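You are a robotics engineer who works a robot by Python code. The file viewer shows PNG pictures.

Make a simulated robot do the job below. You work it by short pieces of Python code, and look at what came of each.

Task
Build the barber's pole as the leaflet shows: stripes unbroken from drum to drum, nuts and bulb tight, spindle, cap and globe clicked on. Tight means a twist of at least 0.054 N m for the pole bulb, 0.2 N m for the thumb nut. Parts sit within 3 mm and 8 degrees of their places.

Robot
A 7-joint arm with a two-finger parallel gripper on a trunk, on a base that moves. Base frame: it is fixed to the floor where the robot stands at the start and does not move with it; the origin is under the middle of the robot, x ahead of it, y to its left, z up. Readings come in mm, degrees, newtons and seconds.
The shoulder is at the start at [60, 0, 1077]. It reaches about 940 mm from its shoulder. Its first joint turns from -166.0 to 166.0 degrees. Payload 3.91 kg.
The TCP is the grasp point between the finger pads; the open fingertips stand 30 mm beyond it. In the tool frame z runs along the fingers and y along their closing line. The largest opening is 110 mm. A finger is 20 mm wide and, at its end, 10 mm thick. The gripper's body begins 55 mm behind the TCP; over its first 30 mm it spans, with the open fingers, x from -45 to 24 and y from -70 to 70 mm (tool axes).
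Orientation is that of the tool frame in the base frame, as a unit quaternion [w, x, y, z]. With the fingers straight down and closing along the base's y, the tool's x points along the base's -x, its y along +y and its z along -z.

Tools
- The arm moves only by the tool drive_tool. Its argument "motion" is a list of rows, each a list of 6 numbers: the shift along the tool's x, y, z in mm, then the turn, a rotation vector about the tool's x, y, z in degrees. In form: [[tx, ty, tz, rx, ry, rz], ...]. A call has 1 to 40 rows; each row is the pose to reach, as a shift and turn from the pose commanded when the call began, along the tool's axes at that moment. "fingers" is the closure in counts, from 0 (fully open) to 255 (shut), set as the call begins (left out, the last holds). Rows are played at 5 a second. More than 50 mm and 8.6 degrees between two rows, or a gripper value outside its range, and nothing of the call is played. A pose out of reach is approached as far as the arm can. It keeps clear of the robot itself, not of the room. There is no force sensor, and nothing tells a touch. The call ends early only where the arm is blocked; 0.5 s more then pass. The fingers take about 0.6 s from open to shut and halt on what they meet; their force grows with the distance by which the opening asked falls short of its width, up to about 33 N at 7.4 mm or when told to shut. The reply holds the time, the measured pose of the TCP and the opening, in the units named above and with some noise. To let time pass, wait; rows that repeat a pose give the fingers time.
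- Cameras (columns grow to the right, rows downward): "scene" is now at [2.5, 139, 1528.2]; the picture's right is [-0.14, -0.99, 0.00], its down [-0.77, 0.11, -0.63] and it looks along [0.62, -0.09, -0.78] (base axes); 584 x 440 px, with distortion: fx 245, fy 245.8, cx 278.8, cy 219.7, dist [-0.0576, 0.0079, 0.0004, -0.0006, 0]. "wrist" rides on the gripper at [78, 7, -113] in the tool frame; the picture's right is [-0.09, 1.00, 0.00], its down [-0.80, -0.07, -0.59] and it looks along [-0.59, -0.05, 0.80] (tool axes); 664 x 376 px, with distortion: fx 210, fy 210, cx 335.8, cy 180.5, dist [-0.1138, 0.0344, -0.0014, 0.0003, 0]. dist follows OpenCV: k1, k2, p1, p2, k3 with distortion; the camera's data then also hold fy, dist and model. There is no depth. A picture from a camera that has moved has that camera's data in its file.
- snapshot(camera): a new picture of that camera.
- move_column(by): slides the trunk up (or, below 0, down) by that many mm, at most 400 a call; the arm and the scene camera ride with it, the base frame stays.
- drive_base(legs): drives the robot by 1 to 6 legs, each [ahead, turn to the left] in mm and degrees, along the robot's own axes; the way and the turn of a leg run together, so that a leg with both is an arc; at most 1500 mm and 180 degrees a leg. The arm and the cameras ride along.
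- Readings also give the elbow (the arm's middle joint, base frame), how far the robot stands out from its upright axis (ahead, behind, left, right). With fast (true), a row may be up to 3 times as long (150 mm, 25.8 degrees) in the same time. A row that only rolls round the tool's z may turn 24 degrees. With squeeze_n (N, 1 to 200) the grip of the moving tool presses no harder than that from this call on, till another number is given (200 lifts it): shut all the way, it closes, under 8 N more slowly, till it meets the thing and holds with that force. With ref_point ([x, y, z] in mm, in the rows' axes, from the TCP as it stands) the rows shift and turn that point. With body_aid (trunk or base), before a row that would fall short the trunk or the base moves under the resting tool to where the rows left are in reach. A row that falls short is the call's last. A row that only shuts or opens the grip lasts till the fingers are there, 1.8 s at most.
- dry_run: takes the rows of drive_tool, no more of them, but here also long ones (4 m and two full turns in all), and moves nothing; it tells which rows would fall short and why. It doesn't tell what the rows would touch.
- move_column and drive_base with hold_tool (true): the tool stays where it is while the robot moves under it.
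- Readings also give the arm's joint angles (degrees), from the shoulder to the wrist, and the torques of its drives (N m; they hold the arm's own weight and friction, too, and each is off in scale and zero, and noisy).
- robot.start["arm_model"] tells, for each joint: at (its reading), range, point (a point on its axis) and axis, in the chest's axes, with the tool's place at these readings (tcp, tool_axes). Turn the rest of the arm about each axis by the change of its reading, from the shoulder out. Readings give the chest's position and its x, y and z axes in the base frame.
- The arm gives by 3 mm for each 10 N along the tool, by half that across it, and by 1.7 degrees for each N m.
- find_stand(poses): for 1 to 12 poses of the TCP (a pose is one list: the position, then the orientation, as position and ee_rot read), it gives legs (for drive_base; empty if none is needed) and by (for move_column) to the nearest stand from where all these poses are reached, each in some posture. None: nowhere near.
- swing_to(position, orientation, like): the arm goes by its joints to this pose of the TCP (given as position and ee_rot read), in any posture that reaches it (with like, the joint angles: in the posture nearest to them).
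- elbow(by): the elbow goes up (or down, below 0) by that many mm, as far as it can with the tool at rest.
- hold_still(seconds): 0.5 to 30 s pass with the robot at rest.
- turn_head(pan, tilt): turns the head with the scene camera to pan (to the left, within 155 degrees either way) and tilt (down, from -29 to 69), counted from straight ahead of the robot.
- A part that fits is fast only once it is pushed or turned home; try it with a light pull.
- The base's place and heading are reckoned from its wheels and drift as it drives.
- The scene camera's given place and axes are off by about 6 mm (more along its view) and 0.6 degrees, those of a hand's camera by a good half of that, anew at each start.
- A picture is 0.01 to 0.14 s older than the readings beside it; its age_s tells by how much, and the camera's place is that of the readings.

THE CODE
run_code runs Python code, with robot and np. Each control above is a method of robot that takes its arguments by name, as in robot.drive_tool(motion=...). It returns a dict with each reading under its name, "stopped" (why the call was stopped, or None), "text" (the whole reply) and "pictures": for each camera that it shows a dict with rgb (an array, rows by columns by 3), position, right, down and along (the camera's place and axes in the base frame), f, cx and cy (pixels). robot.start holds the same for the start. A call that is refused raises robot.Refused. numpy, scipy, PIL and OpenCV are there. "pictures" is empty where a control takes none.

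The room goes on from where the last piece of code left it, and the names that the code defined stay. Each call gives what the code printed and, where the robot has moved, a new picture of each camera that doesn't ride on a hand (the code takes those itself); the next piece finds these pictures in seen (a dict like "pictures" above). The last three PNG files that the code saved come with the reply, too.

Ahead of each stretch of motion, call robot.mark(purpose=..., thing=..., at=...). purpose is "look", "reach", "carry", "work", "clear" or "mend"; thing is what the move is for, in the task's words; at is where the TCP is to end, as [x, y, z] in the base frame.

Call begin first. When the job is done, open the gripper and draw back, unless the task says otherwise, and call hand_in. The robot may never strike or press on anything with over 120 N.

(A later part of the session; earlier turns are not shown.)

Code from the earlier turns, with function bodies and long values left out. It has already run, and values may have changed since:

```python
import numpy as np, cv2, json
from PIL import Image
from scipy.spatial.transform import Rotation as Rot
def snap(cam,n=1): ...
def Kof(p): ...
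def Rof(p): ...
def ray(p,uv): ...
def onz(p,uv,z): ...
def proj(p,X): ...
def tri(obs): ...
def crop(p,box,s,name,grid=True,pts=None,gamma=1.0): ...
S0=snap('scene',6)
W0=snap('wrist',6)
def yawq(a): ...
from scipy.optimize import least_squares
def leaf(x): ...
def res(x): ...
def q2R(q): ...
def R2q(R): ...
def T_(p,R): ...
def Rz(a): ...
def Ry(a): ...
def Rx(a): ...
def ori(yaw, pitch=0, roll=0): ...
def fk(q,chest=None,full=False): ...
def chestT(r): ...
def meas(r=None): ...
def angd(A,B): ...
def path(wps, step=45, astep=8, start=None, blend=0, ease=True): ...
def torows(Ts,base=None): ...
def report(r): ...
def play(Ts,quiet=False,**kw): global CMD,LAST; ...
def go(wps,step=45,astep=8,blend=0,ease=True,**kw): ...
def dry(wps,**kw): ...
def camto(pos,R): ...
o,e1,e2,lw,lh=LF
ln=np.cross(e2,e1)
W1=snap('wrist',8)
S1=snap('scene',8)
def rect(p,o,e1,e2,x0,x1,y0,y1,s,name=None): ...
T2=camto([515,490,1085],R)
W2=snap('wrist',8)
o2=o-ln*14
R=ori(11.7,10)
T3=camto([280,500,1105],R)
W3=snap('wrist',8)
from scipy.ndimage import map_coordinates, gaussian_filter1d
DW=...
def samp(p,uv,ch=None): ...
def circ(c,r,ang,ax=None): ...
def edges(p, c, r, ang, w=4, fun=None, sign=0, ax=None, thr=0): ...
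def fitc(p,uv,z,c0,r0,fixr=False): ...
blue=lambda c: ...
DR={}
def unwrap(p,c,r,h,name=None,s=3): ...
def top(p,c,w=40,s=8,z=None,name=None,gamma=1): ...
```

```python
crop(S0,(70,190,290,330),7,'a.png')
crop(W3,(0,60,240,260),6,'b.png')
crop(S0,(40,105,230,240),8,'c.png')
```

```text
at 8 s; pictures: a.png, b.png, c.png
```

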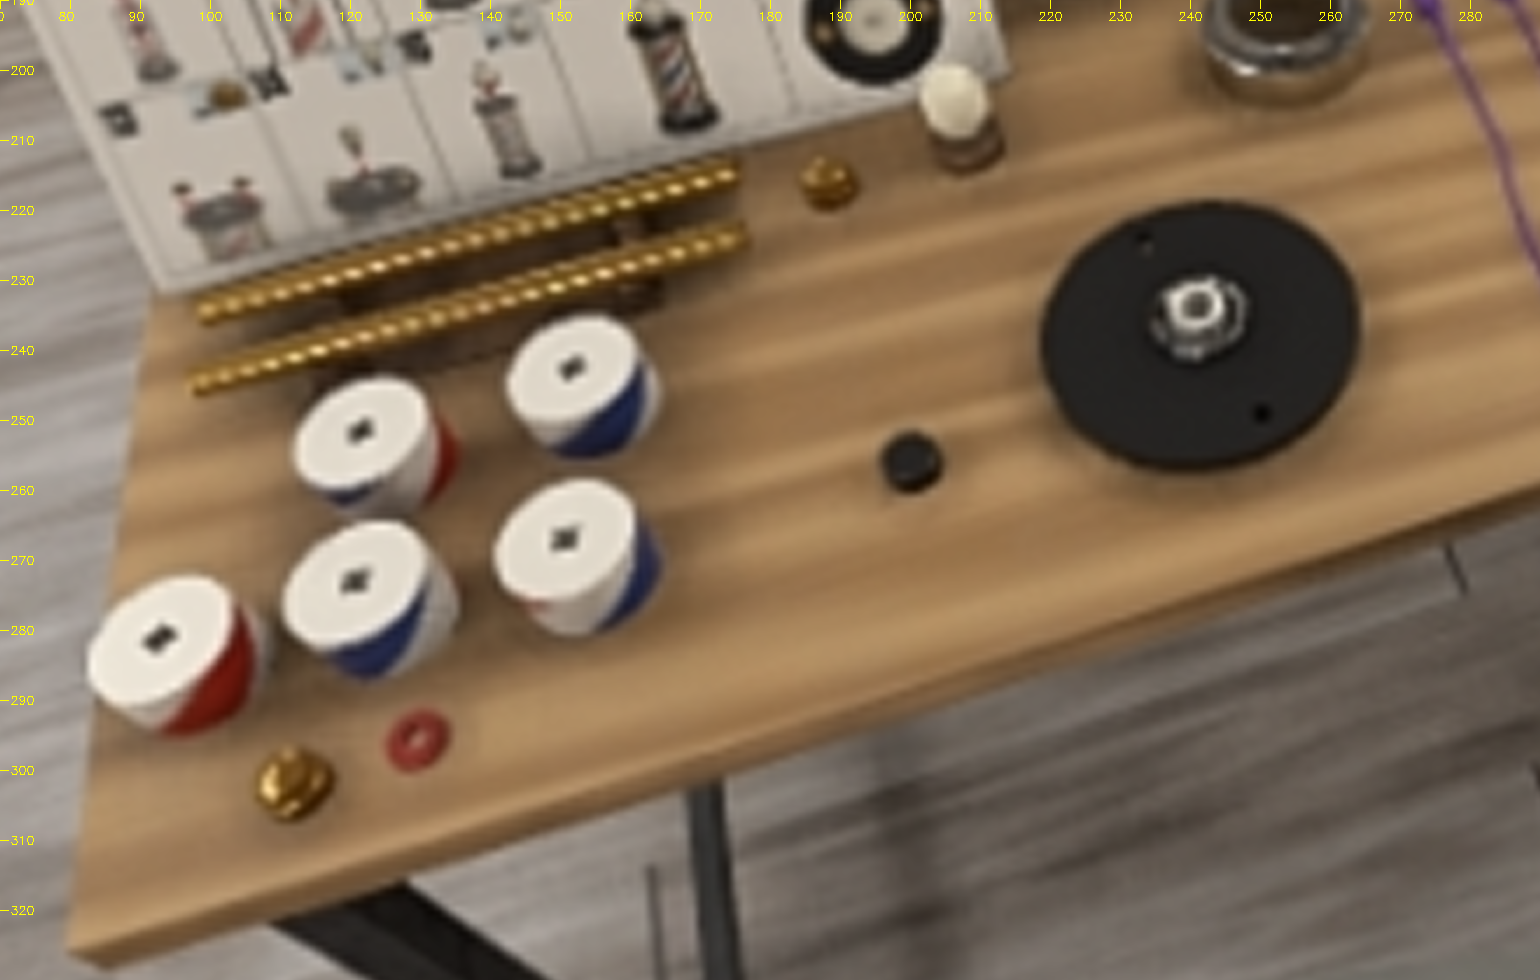

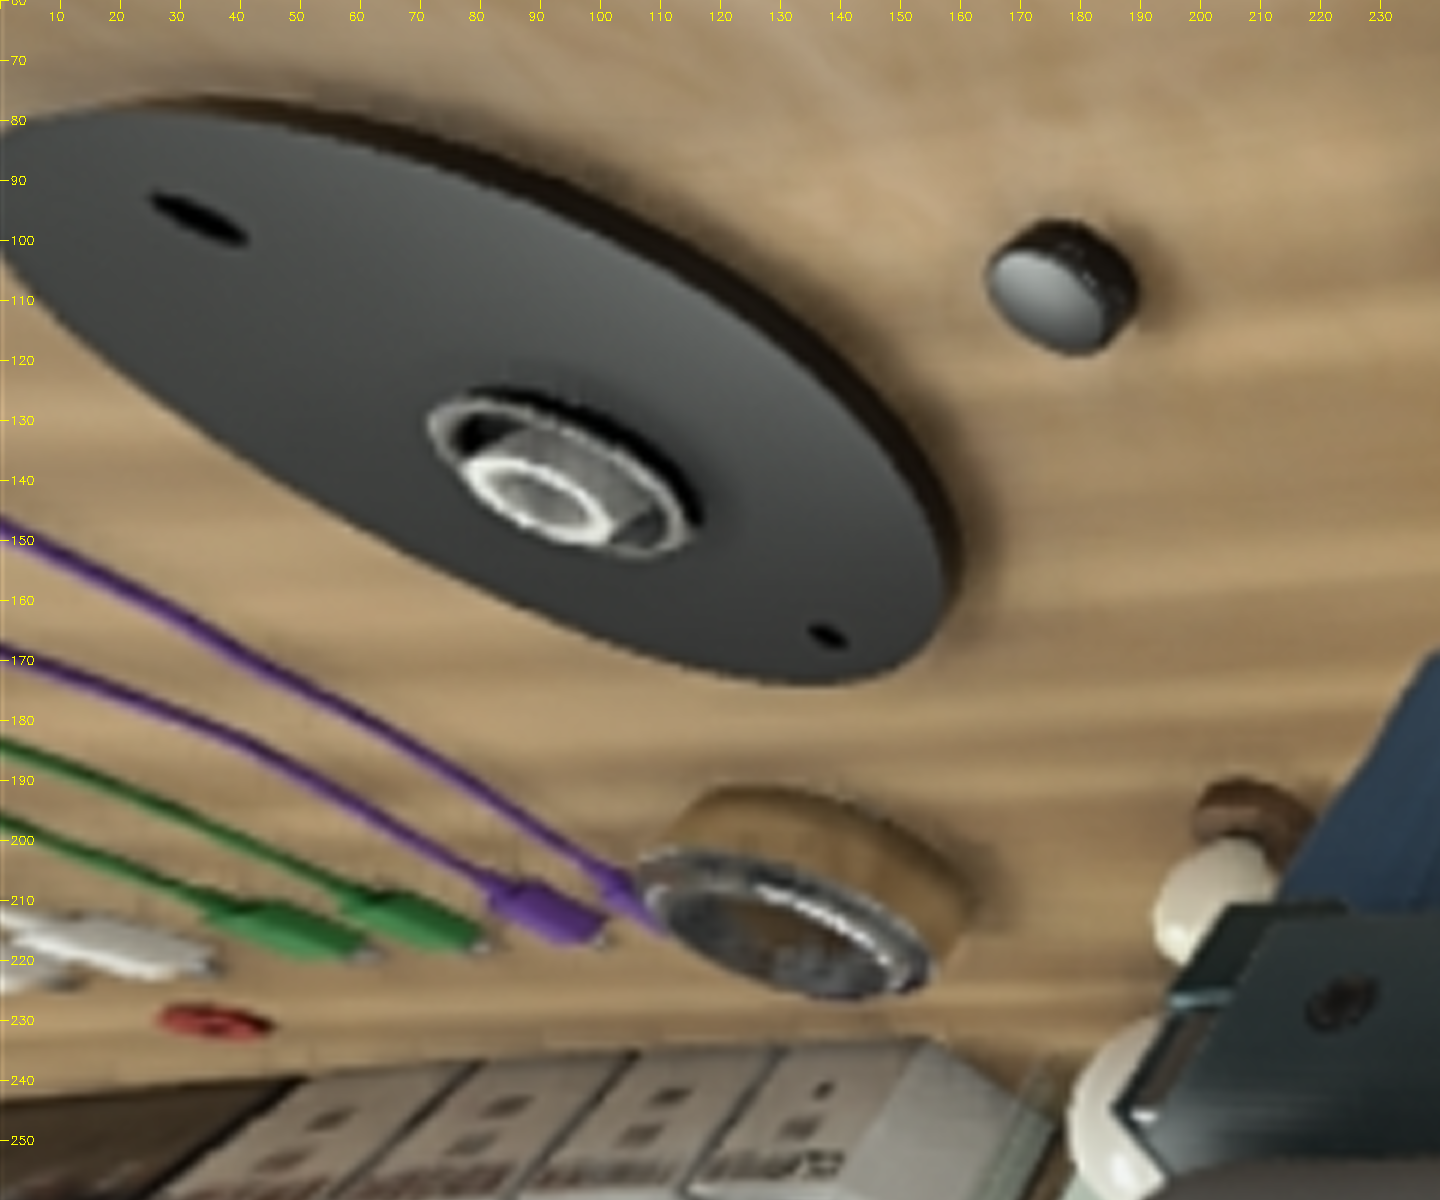

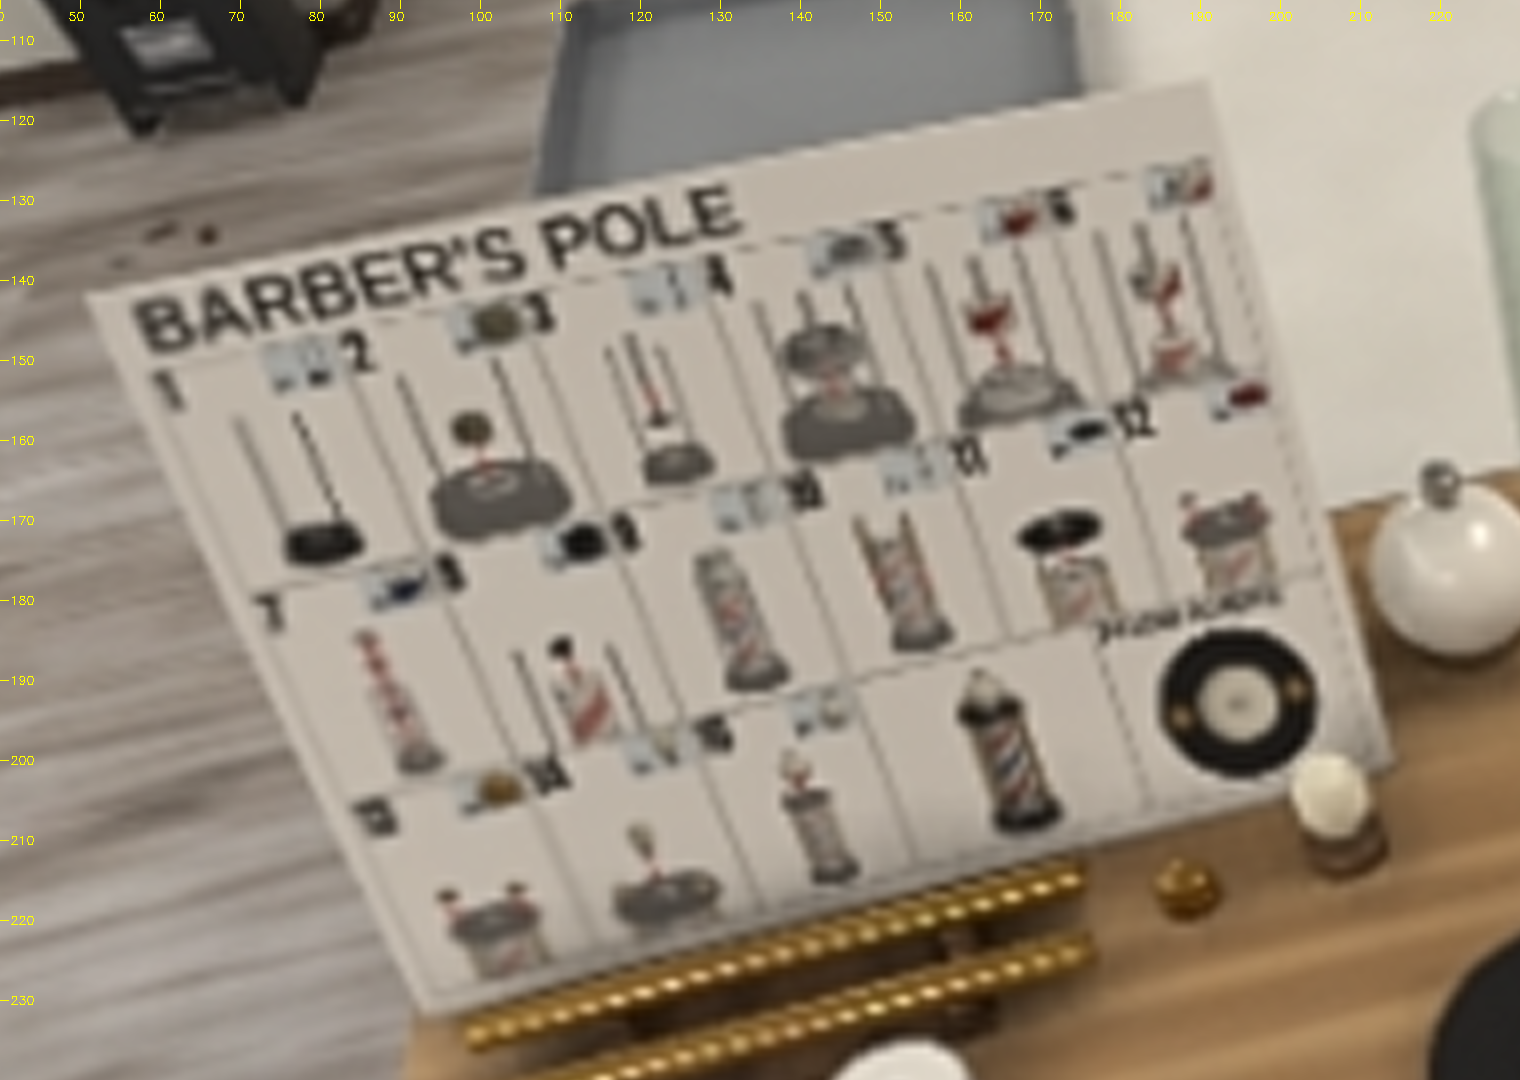

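```python
VIEWS={'S0':S0,'W0':W0,'W1':W1,'W2':W2,'W3':W3}
OBS={
'dA':{'S0':(92.9,281.1),'W3':(424.7,92.6)},'dB':{'S0':(120.7,273.0),'W3':(354.4,98.2)},'dC':{'S0':(150.6,266.9),'W3':(276.3,98.8)},
'dD':{'S0':(121.6,251.5),'W3':(356.6,152.7)},'dE':{'S0':(151.7,242.5),'W3':(290.2,160)},
'w1':{'S0':(129.6,295.6),'W3':(337.4,28.2)},
'ph1':{'S0':(250.3,248.9),'W0':(517.2,146),'W3':(33,96.3)},'ph2':{'S0':(233.4,224.2),'W0':(518.6,183.2),'W3':(138,166.1)},
'sock':{'S0':(240.9,233.7),'W0':(521.8,168.7),'W3':(89.8,143.6)},
'cap':{'S0':(199.8,255.4),'W0':(588.5,139.7),'W3':(174.6,110.5)},
'lTL':{'S0':(50.6,141.6),'W1':(526,197.5)},
'lBL':{'S0':(93.1,232.0),'W2':(527,28)},'lBR':{'S0':(214.1,200.4),'W2':(129.8,74.8),'W0':(517.8,214.5)},
'l1':{'S0':(80.5,172.8),'W1':(506,98),'W2':(512,231.5)},
'l11':{'S0':(172.4,171.3),'W1':(209.5,55),'W0':(593.5,256.7)},
'l12':{'S0':(195.8,154.4),'W1':(138,110),'W2':(144.5,229.3),'W0':(560,278.3)},
'l2':{'S0':(99,158.5),'W1':(434,135)},
'l8':{'S0':(112.8,172.6),'W1':(410.3,77.7)},
'lab':{'S0':(194.7,192.8),'W2':(175.7,106),'W0':(549,225.3)},
'l13':{'S0':(102.2,203.6),'W2':(472.7,115.2)},
'l13a':{'S0':(96,217),'W2':(503.3,75.2)},'l13b':{'S0':(104.5,216),'W2':(476.8,72.5)},
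'sl1':{'S0':(175.5,214.6),'W2':(226.5,25),'W0':(581.5,199)},
}
def dT(x): return T_(x[:3],Rot.from_rotvec(np.radians(x[3:6])).as_matrix())
CAL={'W':np.zeros(6),'S':np.zeros(6)}
def fix(p,d=None,v=None):
    if 'raw' in p: p=p['raw']
    if d is None: d=CAL['W' if p['f']<230 else 'S']
    T=T_(p['position'],Rof(p))@dT(d)
    if v is not None: T=T@dT(v)
    q=dict(p); q['raw']=p; q['position']=T[:3,3]; q['right'],q['down'],q['along']=T[:3,:3].T
    return q
def BA(OBS,VIEWS,extra=None,sw=(0.4,0.1),verbose=True):
    names=list(OBS); vn=list(VIEWS)
    X0=np.array([tri([(VIEWS[v],uv) for v,uv in OBS[n].items()])[0] for n in names])
    def unpack(x):
        V={v:fix(VIEWS[v],x[:6] if v[0]=='W' else x[6:12],x[12+6*i:18+6*i]) for i,v in enumerate(vn)}
        return V,dict(zip(names,x[12+6*len(vn):].reshape(-1,3)))
    def f(x):
        V,X=unpack(x); r=[x[:3]/2.5,x[3:6]/0.3,x[6:9]/5,x[9:12]/0.5]
        r.append((x[12:12+6*len(vn)].reshape(-1,6)/np.array([sw[0]]*3+[sw[1]]*3)).ravel())
        for v in vn:
            ns=[n for n in names if v in OBS[n]]
            if ns: r.append(((proj(V[v],[X[n] for n in ns])-np.array([OBS[n][v] for n in ns]))/0.4).ravel())
        if extra: r.append(extra(V,X,x))
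        return np.concatenate(r)
    s=least_squares(f,np.r_[np.zeros(12+6*len(vn)),X0.ravel()],loss='soft_l1',f_scale=2)
    V,X=unpack(s.x); C=np.linalg.inv(s.jac.T@s.jac); sd=np.sqrt(np.diag(C))
    if verbose:
        print('W',s.x[:6],sd[:6]);print('S',s.x[6:12],sd[6:12])
        for i,v in enumerate(vn): print(v,s.x[12+6*i:18+6*i])
        for i,n in enumerate(names): print(n,X[n],sd[12+6*len(vn)+3*i:][:3],{v:tuple((proj(V[v],X[n])-uv).round(1).tolist()) for v,uv in OBS[n].items()})
    return s.x,V,X
ex=lambda V,X,x:np.array([(X['d'+k][2]-X['dC'][2])/0.2 for k in 'ABDE']+[(X['ph1'][2]-X['ph2'][2])/.2])
x,V,X=BA(OBS,VIEWS,ex)
```

```text
W [ 1.05  0.15 -2.48  0.12  0.21  0.01] [2.38 1.47 1.67 0.21 0.13 0.11]
S [ 2.89  3.24  7.   -0.04  0.27 -0.18] [3.65 3.7  2.8  0.26 0.25 0.17]
S0 [ 0.02  0.02  0.04 -0.    0.01 -0.01]
W0 [ 0.06  0.04  0.   -0.02  0.05 -0.  ]
W1 [-0.05 -0.07 -0.05  0.02  0.01 -0.04]
W2 [-0.11  0.2   0.21 -0.04 -0.04  0.04]
W3 [ 0.12 -0.17 -0.23  0.06  0.    0.  ]
dA [359.58 611.06 890.61] [2.15 2.67 2.2 ] {'S0': (0.2, -0.2), 'W3': (0.1, -0.0)}
dB [375.75 536.88 890.61] [2.2  2.48 2.2 ] {'S0': (0.1, -0.1), 'W3': (0.0, -0.0)}
dC [384.94 453.42 890.61] [2.23 2.42 2.19] {'S0': (0.0, -0.0), 'W3': (0.0, -0.0)}
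dD [449.58 553.07 890.61] [2.57 2.58 2.2 ] {'S0': (-0.1, 0.1), 'W3': (-0.0, 0.0)}
dE [471.23 465.66 890.61] [2.68 2.49 2.19] {'S0': (-0.0, 0.1), 'W3': (-0.0, 0.1)}
w1 [317.52 511.97 861.55] [2.18 2.43 3.21] {'S0': (0.1, -0.2), 'W3': (0.1, -0.1)}
ph1 [419.87 163.9  871.11] [2.35 2.62 1.79] {'S0': (-0.2, 0.2), 'W0': (-0.0, -0.1), 'W3': (-0.1, 0.2)}
ph2 [524.77 213.52 871.13] [2.52 2.64 1.79] {'S0': (-0.2, 0.1), 'W0': (-0.2, -0.3), 'W3': (0.0, 0.2)}
sock [472.34 188.18 884.93] [2.37 2.62 1.81] {'S0': (0.1, 0.0), 'W0': (0.1, 0.2), 'W3': (0.0, -0.1)}
cap [418.81 318.84 871.13] [2.32 2.54 1.84] {'S0': (-0.1, -0.3), 'W0': (-0.0, 0.5), 'W3': (0.0, -0.4)}
lTL [ 709.22  722.61 1123.53] [2.65 3.47 1.85] {'S0': (-0.1, 0.2), 'W1': (-0.1, 0.1)}
lBL [564.74 694.56 861.62] [2.49 3.75 3.55] {'S0': (-0.4, -0.2), 'W2': (-0.1, -0.1)}
lBR [654.99 279.9  860.94] [2.44 2.65 2.09] {'S0': (0.8, -0.0), 'W2': (0.1, -0.1), 'W0': (0.2, 0.4)}
l1 [ 666.71  671.92 1032.68] [3.07 3.51 2.07] {'S0': (-0.5, -0.0), 'W1': (0.1, -0.2), 'W2': (-0.2, 0.2)}
l11 [695.07 402.57 979.64] [2.35 2.48 1.99] {'S0': (-0.0, 0.2), 'W1': (-0.0, 0.1), 'W0': (0.0, -0.2)}
l12 [ 733.47  317.53 1011.96] [2.27 2.58 1.92] {'S0': (0.2, 0.2), 'W1': (-0.0, -0.0), 'W2': (0.0, 0.2), 'W0': (0.0, -0.2)}
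l2 [ 691.05  605.25 1060.86] [6.12 5.   3.3 ] {'S0': (-0.1, 0.1), 'W1': (-0.0, 0.0)}
l8 [ 665.86  574.72 1020.91] [24.26 15.86 19.55] {'S0': (-0.1, 0.1), 'W1': (-0.0, 0.0)}
lab [662.17 343.62 901.73] [2.36 2.56 2.02] {'S0': (0.1, 0.0), 'W2': (0.0, -0.0), 'W0': (0.0, 0.1)}
l13 [621.58 640.56 933.  ] [3.81 4.94 4.68] {'S0': (0.1, 0.1), 'W2': (0.0, 0.0)}
l13a [593.87 670.22 901.96] [2.69 3.98 3.63] {'S0': (-0.1, -0.0), 'W2': (-0.0, -0.0)}
l13b [596.8  643.71 899.03] [2.83 3.91 4.04] {'S0': (0.1, 0.0), 'W2': (0.0, 0.0)}
sl1 [591.2  410.18 877.2 ] [2.3  2.47 2.11] {'S0': (0.2, -0.4), 'W2': (0.0, 0.0), 'W0': (0.1, -0.3)}
at 8 s; pictures: none, as the robot has not moved
```

```python
CAL['W']=x[:6].copy(); CAL['S']=x[6:12].copy(); ZT=859
s0=fix(S0); s1=fix(S1); w3=fix(W3)
crop(S1,(375,150,470,220),15,'a.png',gamma=0.6)
crop(S1,(400,100,470,150),15,'b.png',gamma=0.6)
crop(S0,(200,105,340,215),10,'c.png')
U=np.array([np.cos(np.radians(12.3)),np.sin(np.radians(12.3)),0]);Vv=np.array([-U[1],U[0],0])
for n,uv,z in [('table FL',(79.7,325),ZT),('table FR',(493.3,190.5),ZT),('table BR',(425,136.5),ZT),('ring',(409,179),ZT+36),('rod2 foot',(420.3,175.5),ZT+36),('spindle',(389.8,204.3),ZT+10),('motor',(454,184.7),ZT+25),('drumF',(421.2,160),ZT+32)]:
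    P=onz(s1,uv,z); print(n,P.round(),(P@U).round(),(P@Vv).round())
```

```text
table FL [250. 632. 859.] 379.0 564.0
table FR [ 568. -831.  859.] 378.0 -933.0
table BR [ 965. -743.  859.] 785.0 -931.0
ring [ 639. -469.  895.] 524.0 -594.0
rod2 foot [ 653. -526.  895.] 526.0 -653.0
spindle [ 543. -354.  869.] 455.0 -462.0
motor [ 597. -649.  884.] 445.0 -761.0
drumF [ 750. -586.  891.] 608.0 -732.0
at 8 s; pictures: a.png, b.png, c.png
```

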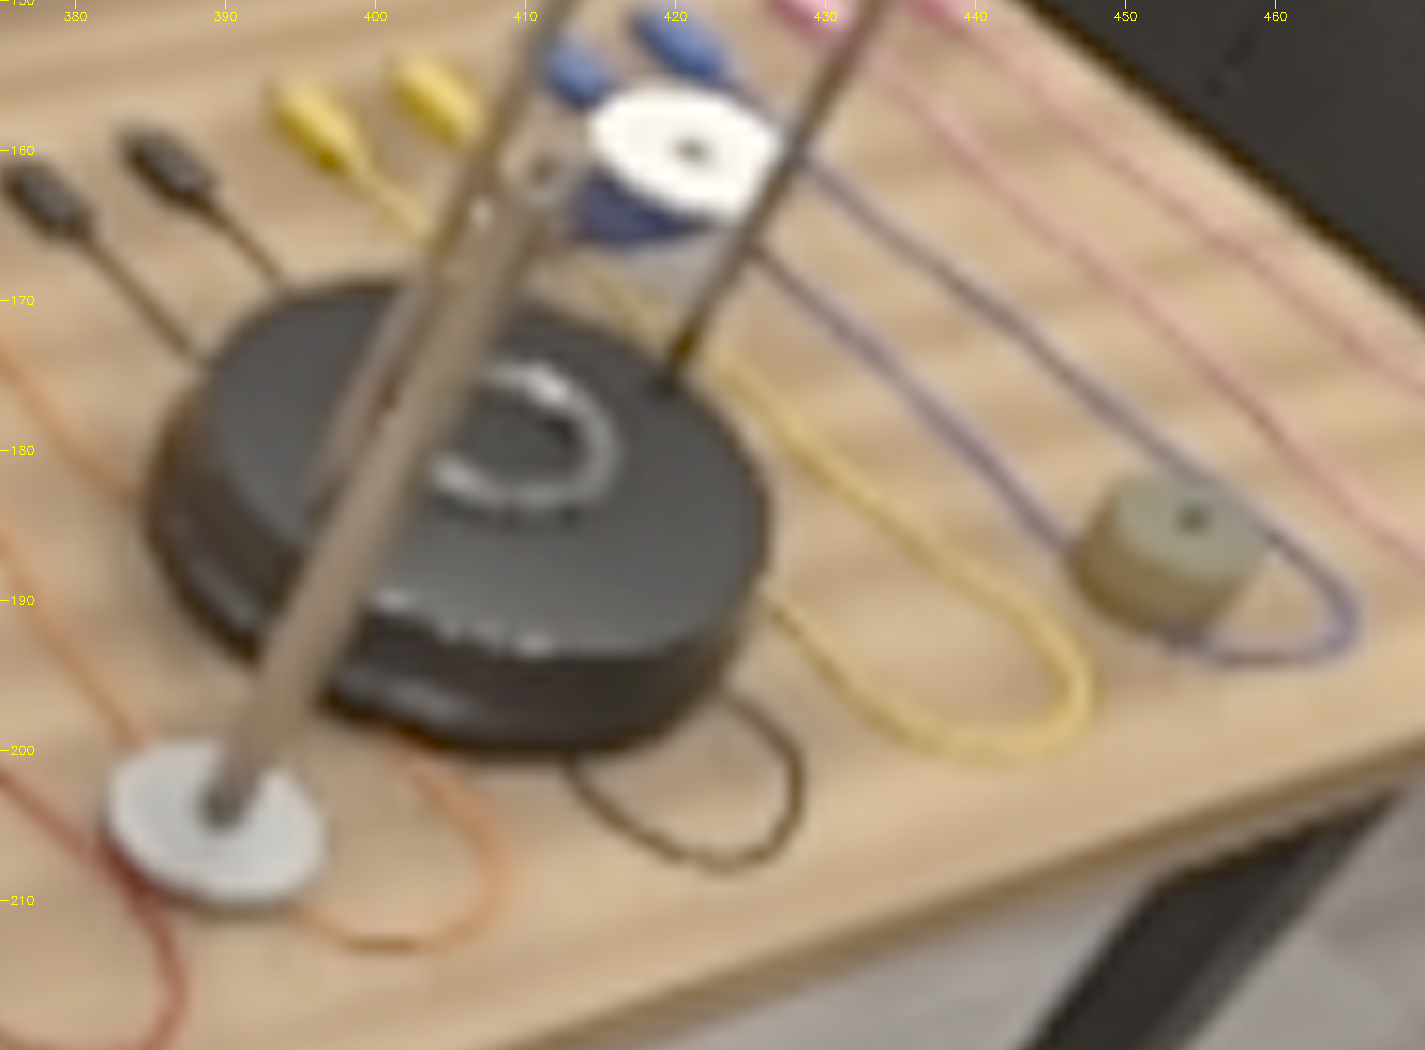

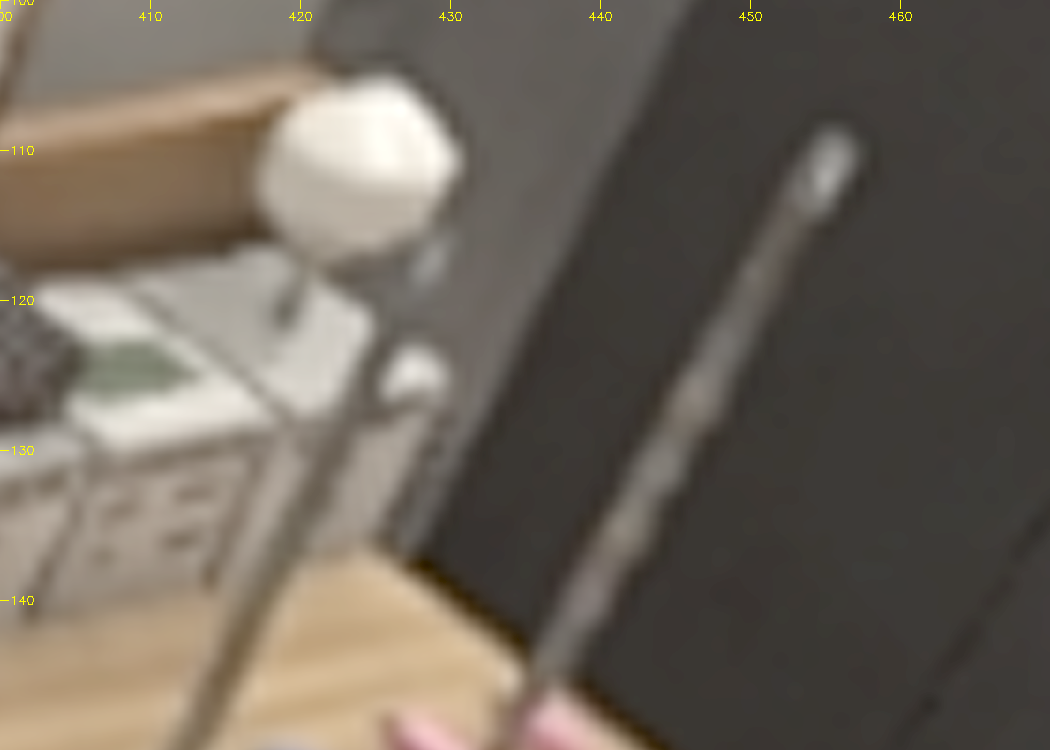

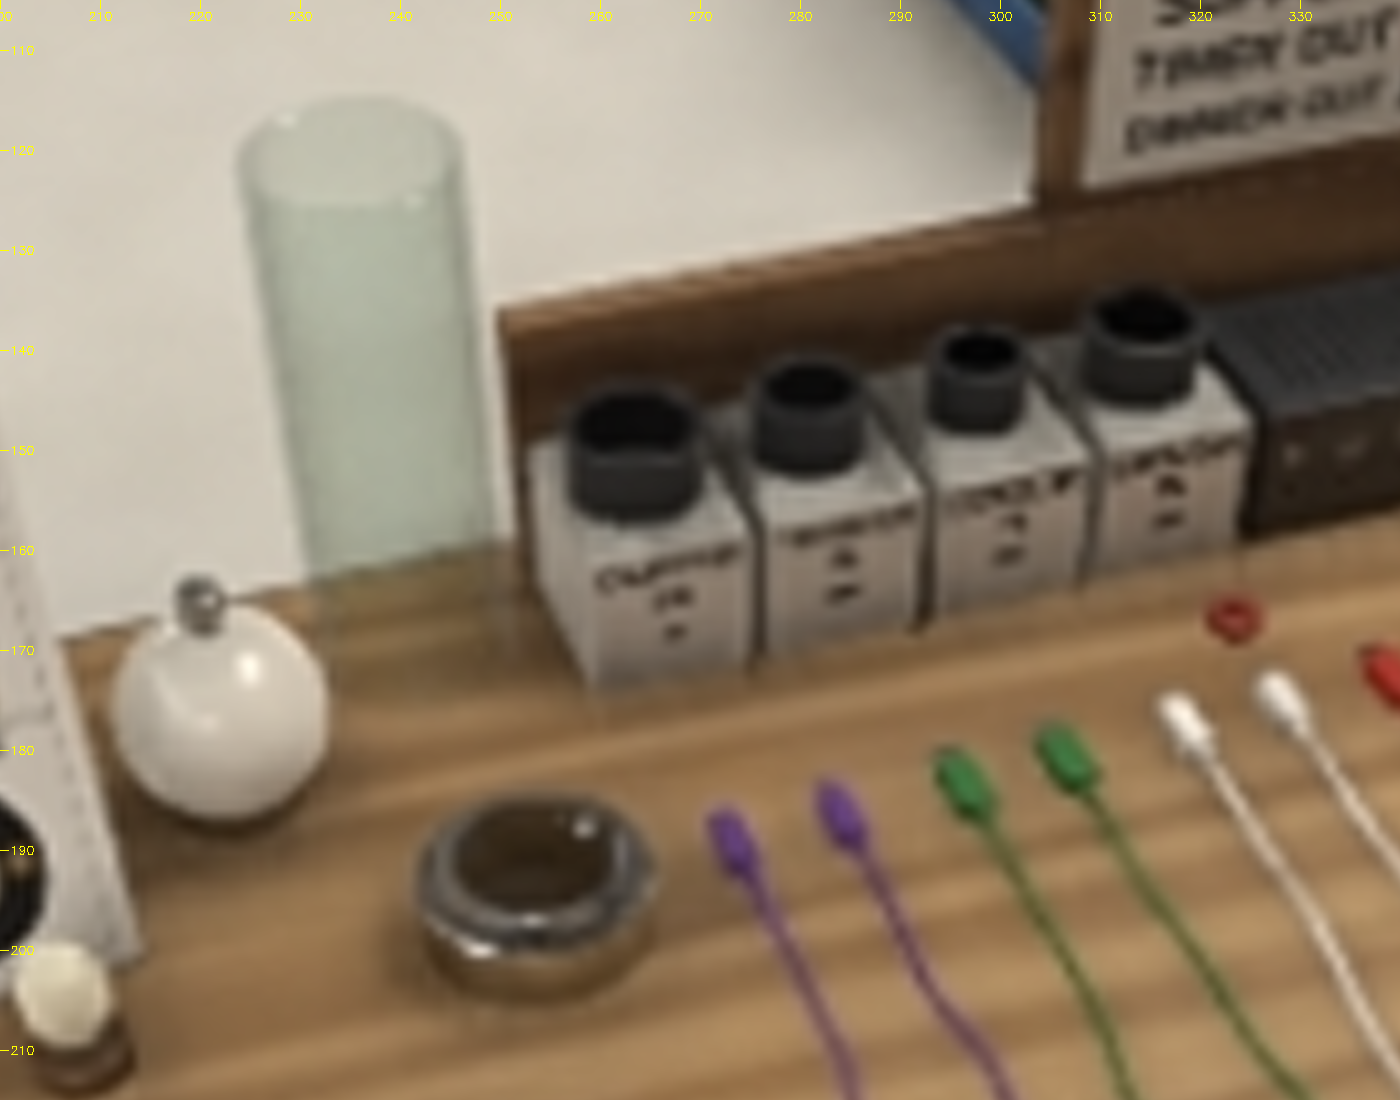

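```python
def height(p,uv,xy):
    d=ray(p,uv); o=p['position']; t=np.dot(np.array(xy[:2])-o[:2],d[:2])/np.dot(d[:2],d[:2]); P=o+t*d; return P
r2=onz(s1,(419.6,175.7),ZT+38); r1=onz(s1,(396.3,184.5),ZT+38); print(r1,r2,np.linalg.norm(r1-r2),np.degrees(np.arctan2(*(r1-r2)[[1,0]])))
print(height(s1,(455.7,109.7),r2),height(s1,(428.8,116.5),r1))
sp=onz(s1,(389.6,204.3),ZT+12); print(sp,height(s1,(411.3,161.2),sp))
gl=onz(s0,(241.5,171),ZT); print(gl,height(s0,(235.2,120),gl))
PL={}
for n,uv,z in [('glass',(241.5,171),ZT),('globe',(222.3,176.3),ZT+40),('collar',(253.6,192),ZT+30),('bulb',(208,211),ZT+8),('nut2',(188.3,216.2),ZT+8),('nut1',(112,301.6),ZT+8),('w1',(129.6,295.6),ZT+3),('w2',(323.5,167),ZT+3),('cap',(199.8,255.4),ZT+12),('plate',(240.9,233.7),885),('spindle',(389.6,204.3),ZT+12),('motor',(454.2,185),ZT+25),('dF',(421.2,160),ZT+32),('pole',(408,179.8),ZT+38),
  ('s1L',(98.3,234.5),877),('s1R',(175.5,214.6),877),('s2L',(97.3,245),877),('s2R',(176.8,223.8),877),('boardL',(250,136),980),('leafBL',(93.1,232),ZT),('leafBR',(214.1,200.4),ZT),('boxFL',(259,174),ZT),('boxFR',(418,141),ZT),('lampball',(423.5,111.5),960)]:
    P=onz(s0,uv,z); PL[n]=P; print(n,P.round(),(P@U).round(),(P@Vv).round())
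for k in 'ABCDE': PL['d'+k]=X['d'+k]; print(k,(X['d'+k]@U).round(),(X['d'+k]@Vv).round())
print(np.linalg.norm(onz(s0,(223.8,121),1090)-onz(s0,(246.5,119),1090)), np.linalg.norm(onz(s0,(241.7,193),885)-onz(s0,(265.6,192),885)),np.linalg.norm(onz(s0,(211.3,177),899)-onz(s0,(233,176),899)))
print(np.linalg.norm(X['ph1']-X['ph2']))
```

```text
[ 613.09 -402.22  897.  ] [ 649.72 -520.    897.  ] 123.34297508993697 107.27257221414449
[ 651.39 -518.35 1167.55] [ 614.45 -400.68 1169.16]
[ 541.51 -352.24  871.  ] [ 542.09 -351.6  1064.86]
[811.34 175.15 859.  ] [ 811.47  172.35 1084.77]
glass [811. 175. 859.] 830.0 -2.0
globe [742. 247. 899.] 777.0 83.0
collar [651. 134. 889.] 664.0 -7.0
bulb [600. 302. 867.] 651.0 167.0
nut2 [585. 369. 867.] 651.0 236.0
nut1 [302. 555. 867.] 414.0 478.0
w1 [317. 512. 862.] 419.0 433.0
w2 [ 788. -168.  862.] 734.0 -332.0
cap [418. 319. 871.] 476.0 222.0
plate [473. 189. 885.] 502.0 84.0
spindle [ 541. -352.  871.] 454.0 -460.0
motor [ 595. -648.  884.] 443.0 -760.0
dF [ 750. -586.  891.] 608.0 -732.0
pole [ 632. -461.  897.] 520.0 -585.0
s1L [538. 659. 877.] 666.0 529.0
s1R [590. 411. 877.] 664.0 276.0
s2L [495. 649. 877.] 622.0 528.0
s2R [548. 402. 877.] 621.0 276.0
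boardL [873. 126. 980.] 880.0 -63.0
leafBL [566. 695. 859.] 701.0 559.0
leafBR [657. 283. 859.] 703.0 137.0
boxFL [783. 105. 859.] 787.0 -64.0
boxFR [ 931. -685.  859.] 764.0 -867.0
lampball [1025. -719.  960.] 848.0 -921.0
A 481.0 520.0
B 481.0 445.0
C 473.0 361.0
D 557.0 445.0
E 560.0 355.0
77.3808226010829 87.55587091400595 82.62640017549488
116.0508034974863
at 8 s; pictures: none, as the robot has not moved
```

```python
T4=T_([330,20,1140],ori(0,10))
st=180*U-150*Vv; print(st)
robot.mark(purpose='reach',thing='motor',at=[530,-20,1220])
r=go([T_([350,330,1090],ori(8,10)),T4],blend=100)
r=robot.move_column(by=80); print(r['text'])
a=np.degrees(np.arctan2(st[1],st[0])); d=np.linalg.norm(st[:2])
r=robot.drive_base(legs=[[0,float(a)],[float(d),0],[0,float(12.3-a)]]); print(r['text']); LAST=r
S4=snap('scene',8); W4=snap('wrist',8)
crop(S4,(0,0,584,440),2.5,'a.png'); crop(W4,(0,0,664,376),2.2,'b.png')
```

```text
[ 207.82 -108.21    0.  ]
t 11.0 pos [ 332.    21.4 1135.8] err [ 2.   1.4 -4.2] aerr [0.2  0.02 0.36] grip 110.0 stopped None
  q [-27.9, -21.9, -17.3, 134.6, -9.7, 56.9, 15.6] tau [-0.02, -1.23, 2.13, -8.52, -0.15, -0.23, 0.12] chest [1.3, -0.8, 1077.6] elbow [-27.7, -60.6, 1443.9]
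t: 12.6
position: [330.9, 20.6, 1217.5]
ee_rot: [0.087, -0.001, 0.996, 0.0]
grip_width: 110.0
joint angles: [-28.4, -21.8, -17.5, 134.5, -10.0, 56.9, 16.1]
joint torques: [-0.31, -2.02, 2.25, -8.75, -0.07, -0.2, 0.16]
elbow: [-28.9, -62.5, 1523.5]
trunk travel left (down, up): [-602.0, 8.0]
robot x, y, heading: [-0.5, -0.4, -0.0]
stands out: [366.0, 250.0, 258.0, 258.0]
chest position: [1.0, -0.4, 1156.2]
chest axes: [[1.0, 0.0, 0.0001], [0.0, 1.0, 0.0], [-0.0001, 0.0, 1.0]]
head pan, tilt: [-8.0, 51.0]
t: 17.6
position: [531.2, -26.7, 1217.1]
ee_rot: [0.087, -0.103, 0.991, 0.009]
grip_width: 110.0
joint angles: [-28.3, -21.9, -17.6, 134.3, -10.0, 57.1, 15.9]
joint torques: [-0.2, -1.35, 1.63, -8.67, 0.01, -0.3, 0.1]
elbow: [196.9, -178.2, 1523.4]
trunk travel left (down, up): [-602.0, 8.0]
robot x, y, heading: [208.9, -114.1, 11.6]
stands out: [367.0, 254.0, 258.0, 258.0]
chest position: [210.3, -112.2, 1156.7]
chest axes: [[0.9796, 0.2011, -0.0001], [-0.2011, 0.9796, 0.0], [0.0001, 0.0, 1.0]]
head pan, tilt: [-8.0, 51.0]
at 18 s; pictures: scene, a.png, b.png
```

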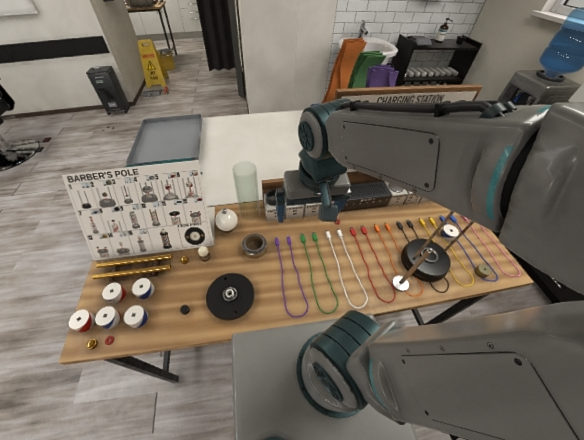

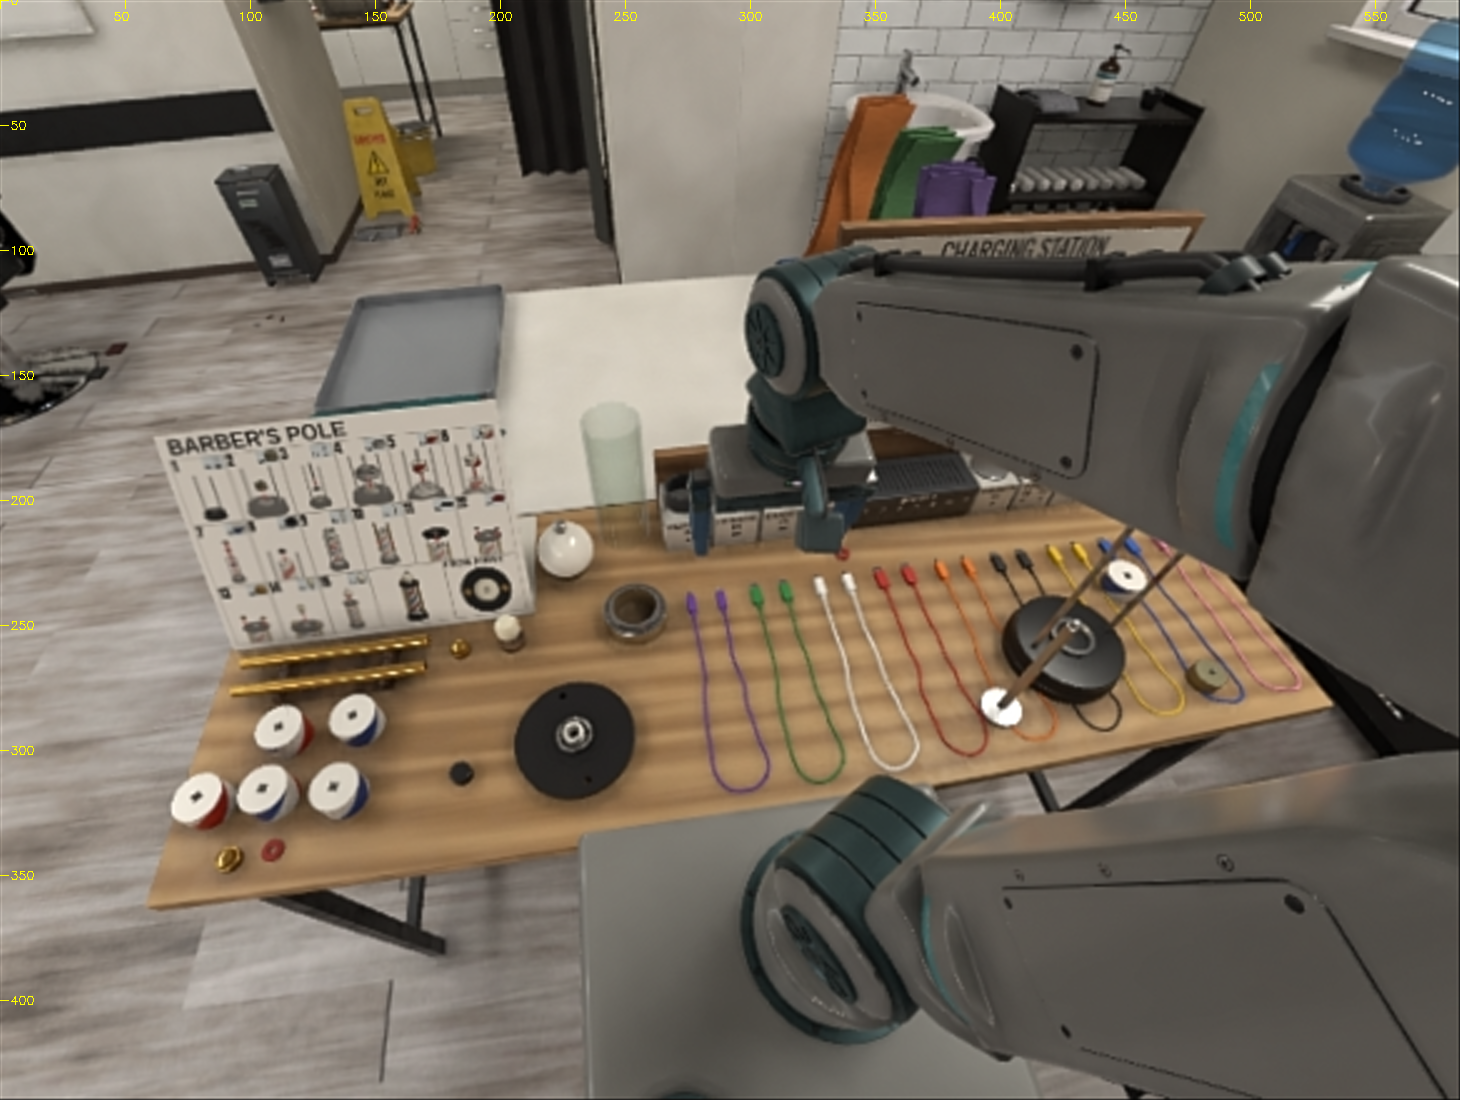

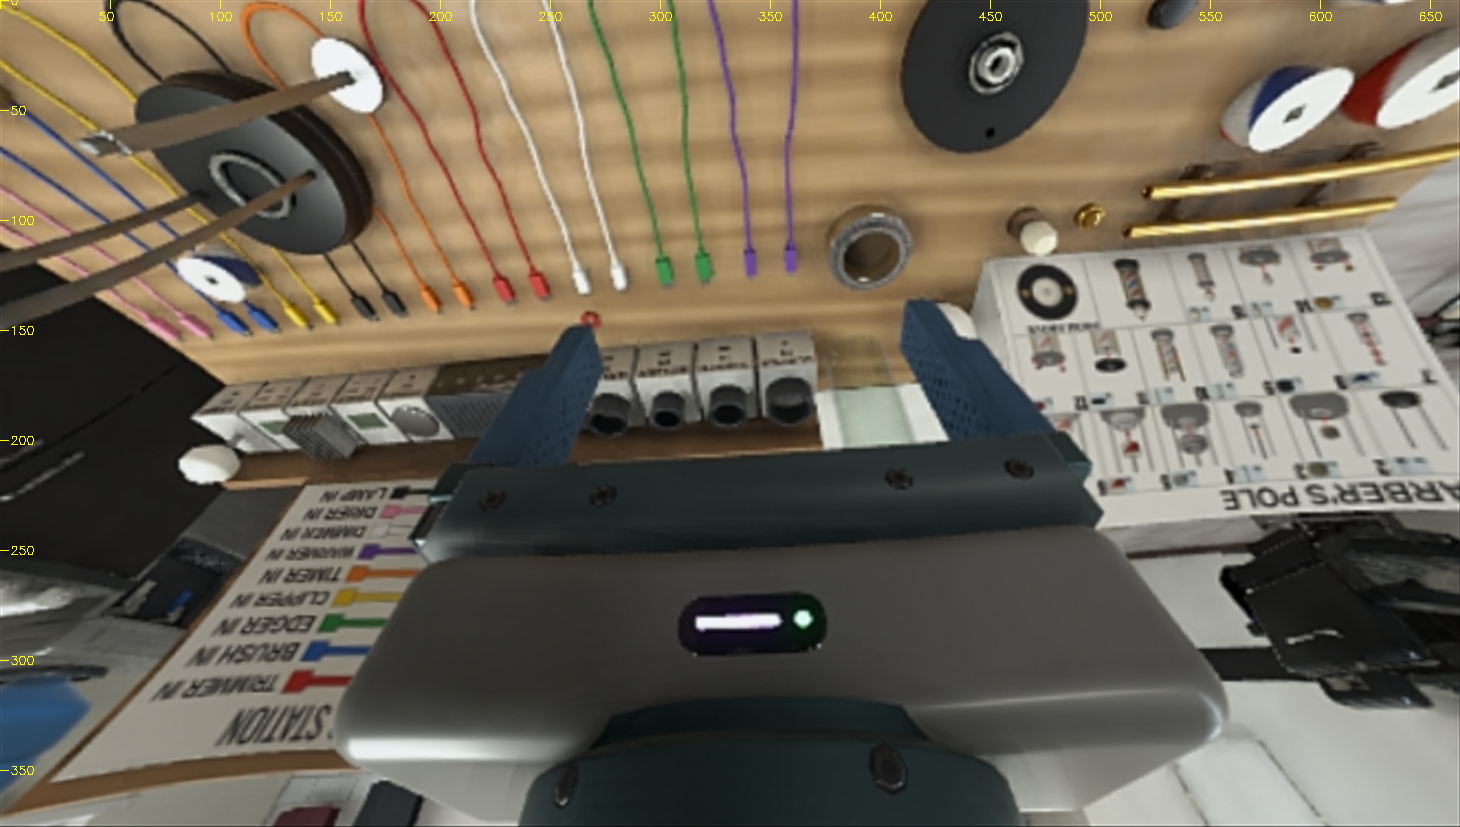

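```python
crop(S4,(385,205,505,300),12,'a.png',gamma=0.7)
crop(W4,(20,0,190,160),8,'b.png',gamma=0.7)
crop(S4,(60,240,270,360),7,'c.png')
```

```text
at 18 s; pictures: a.png, b.png, c.png
```

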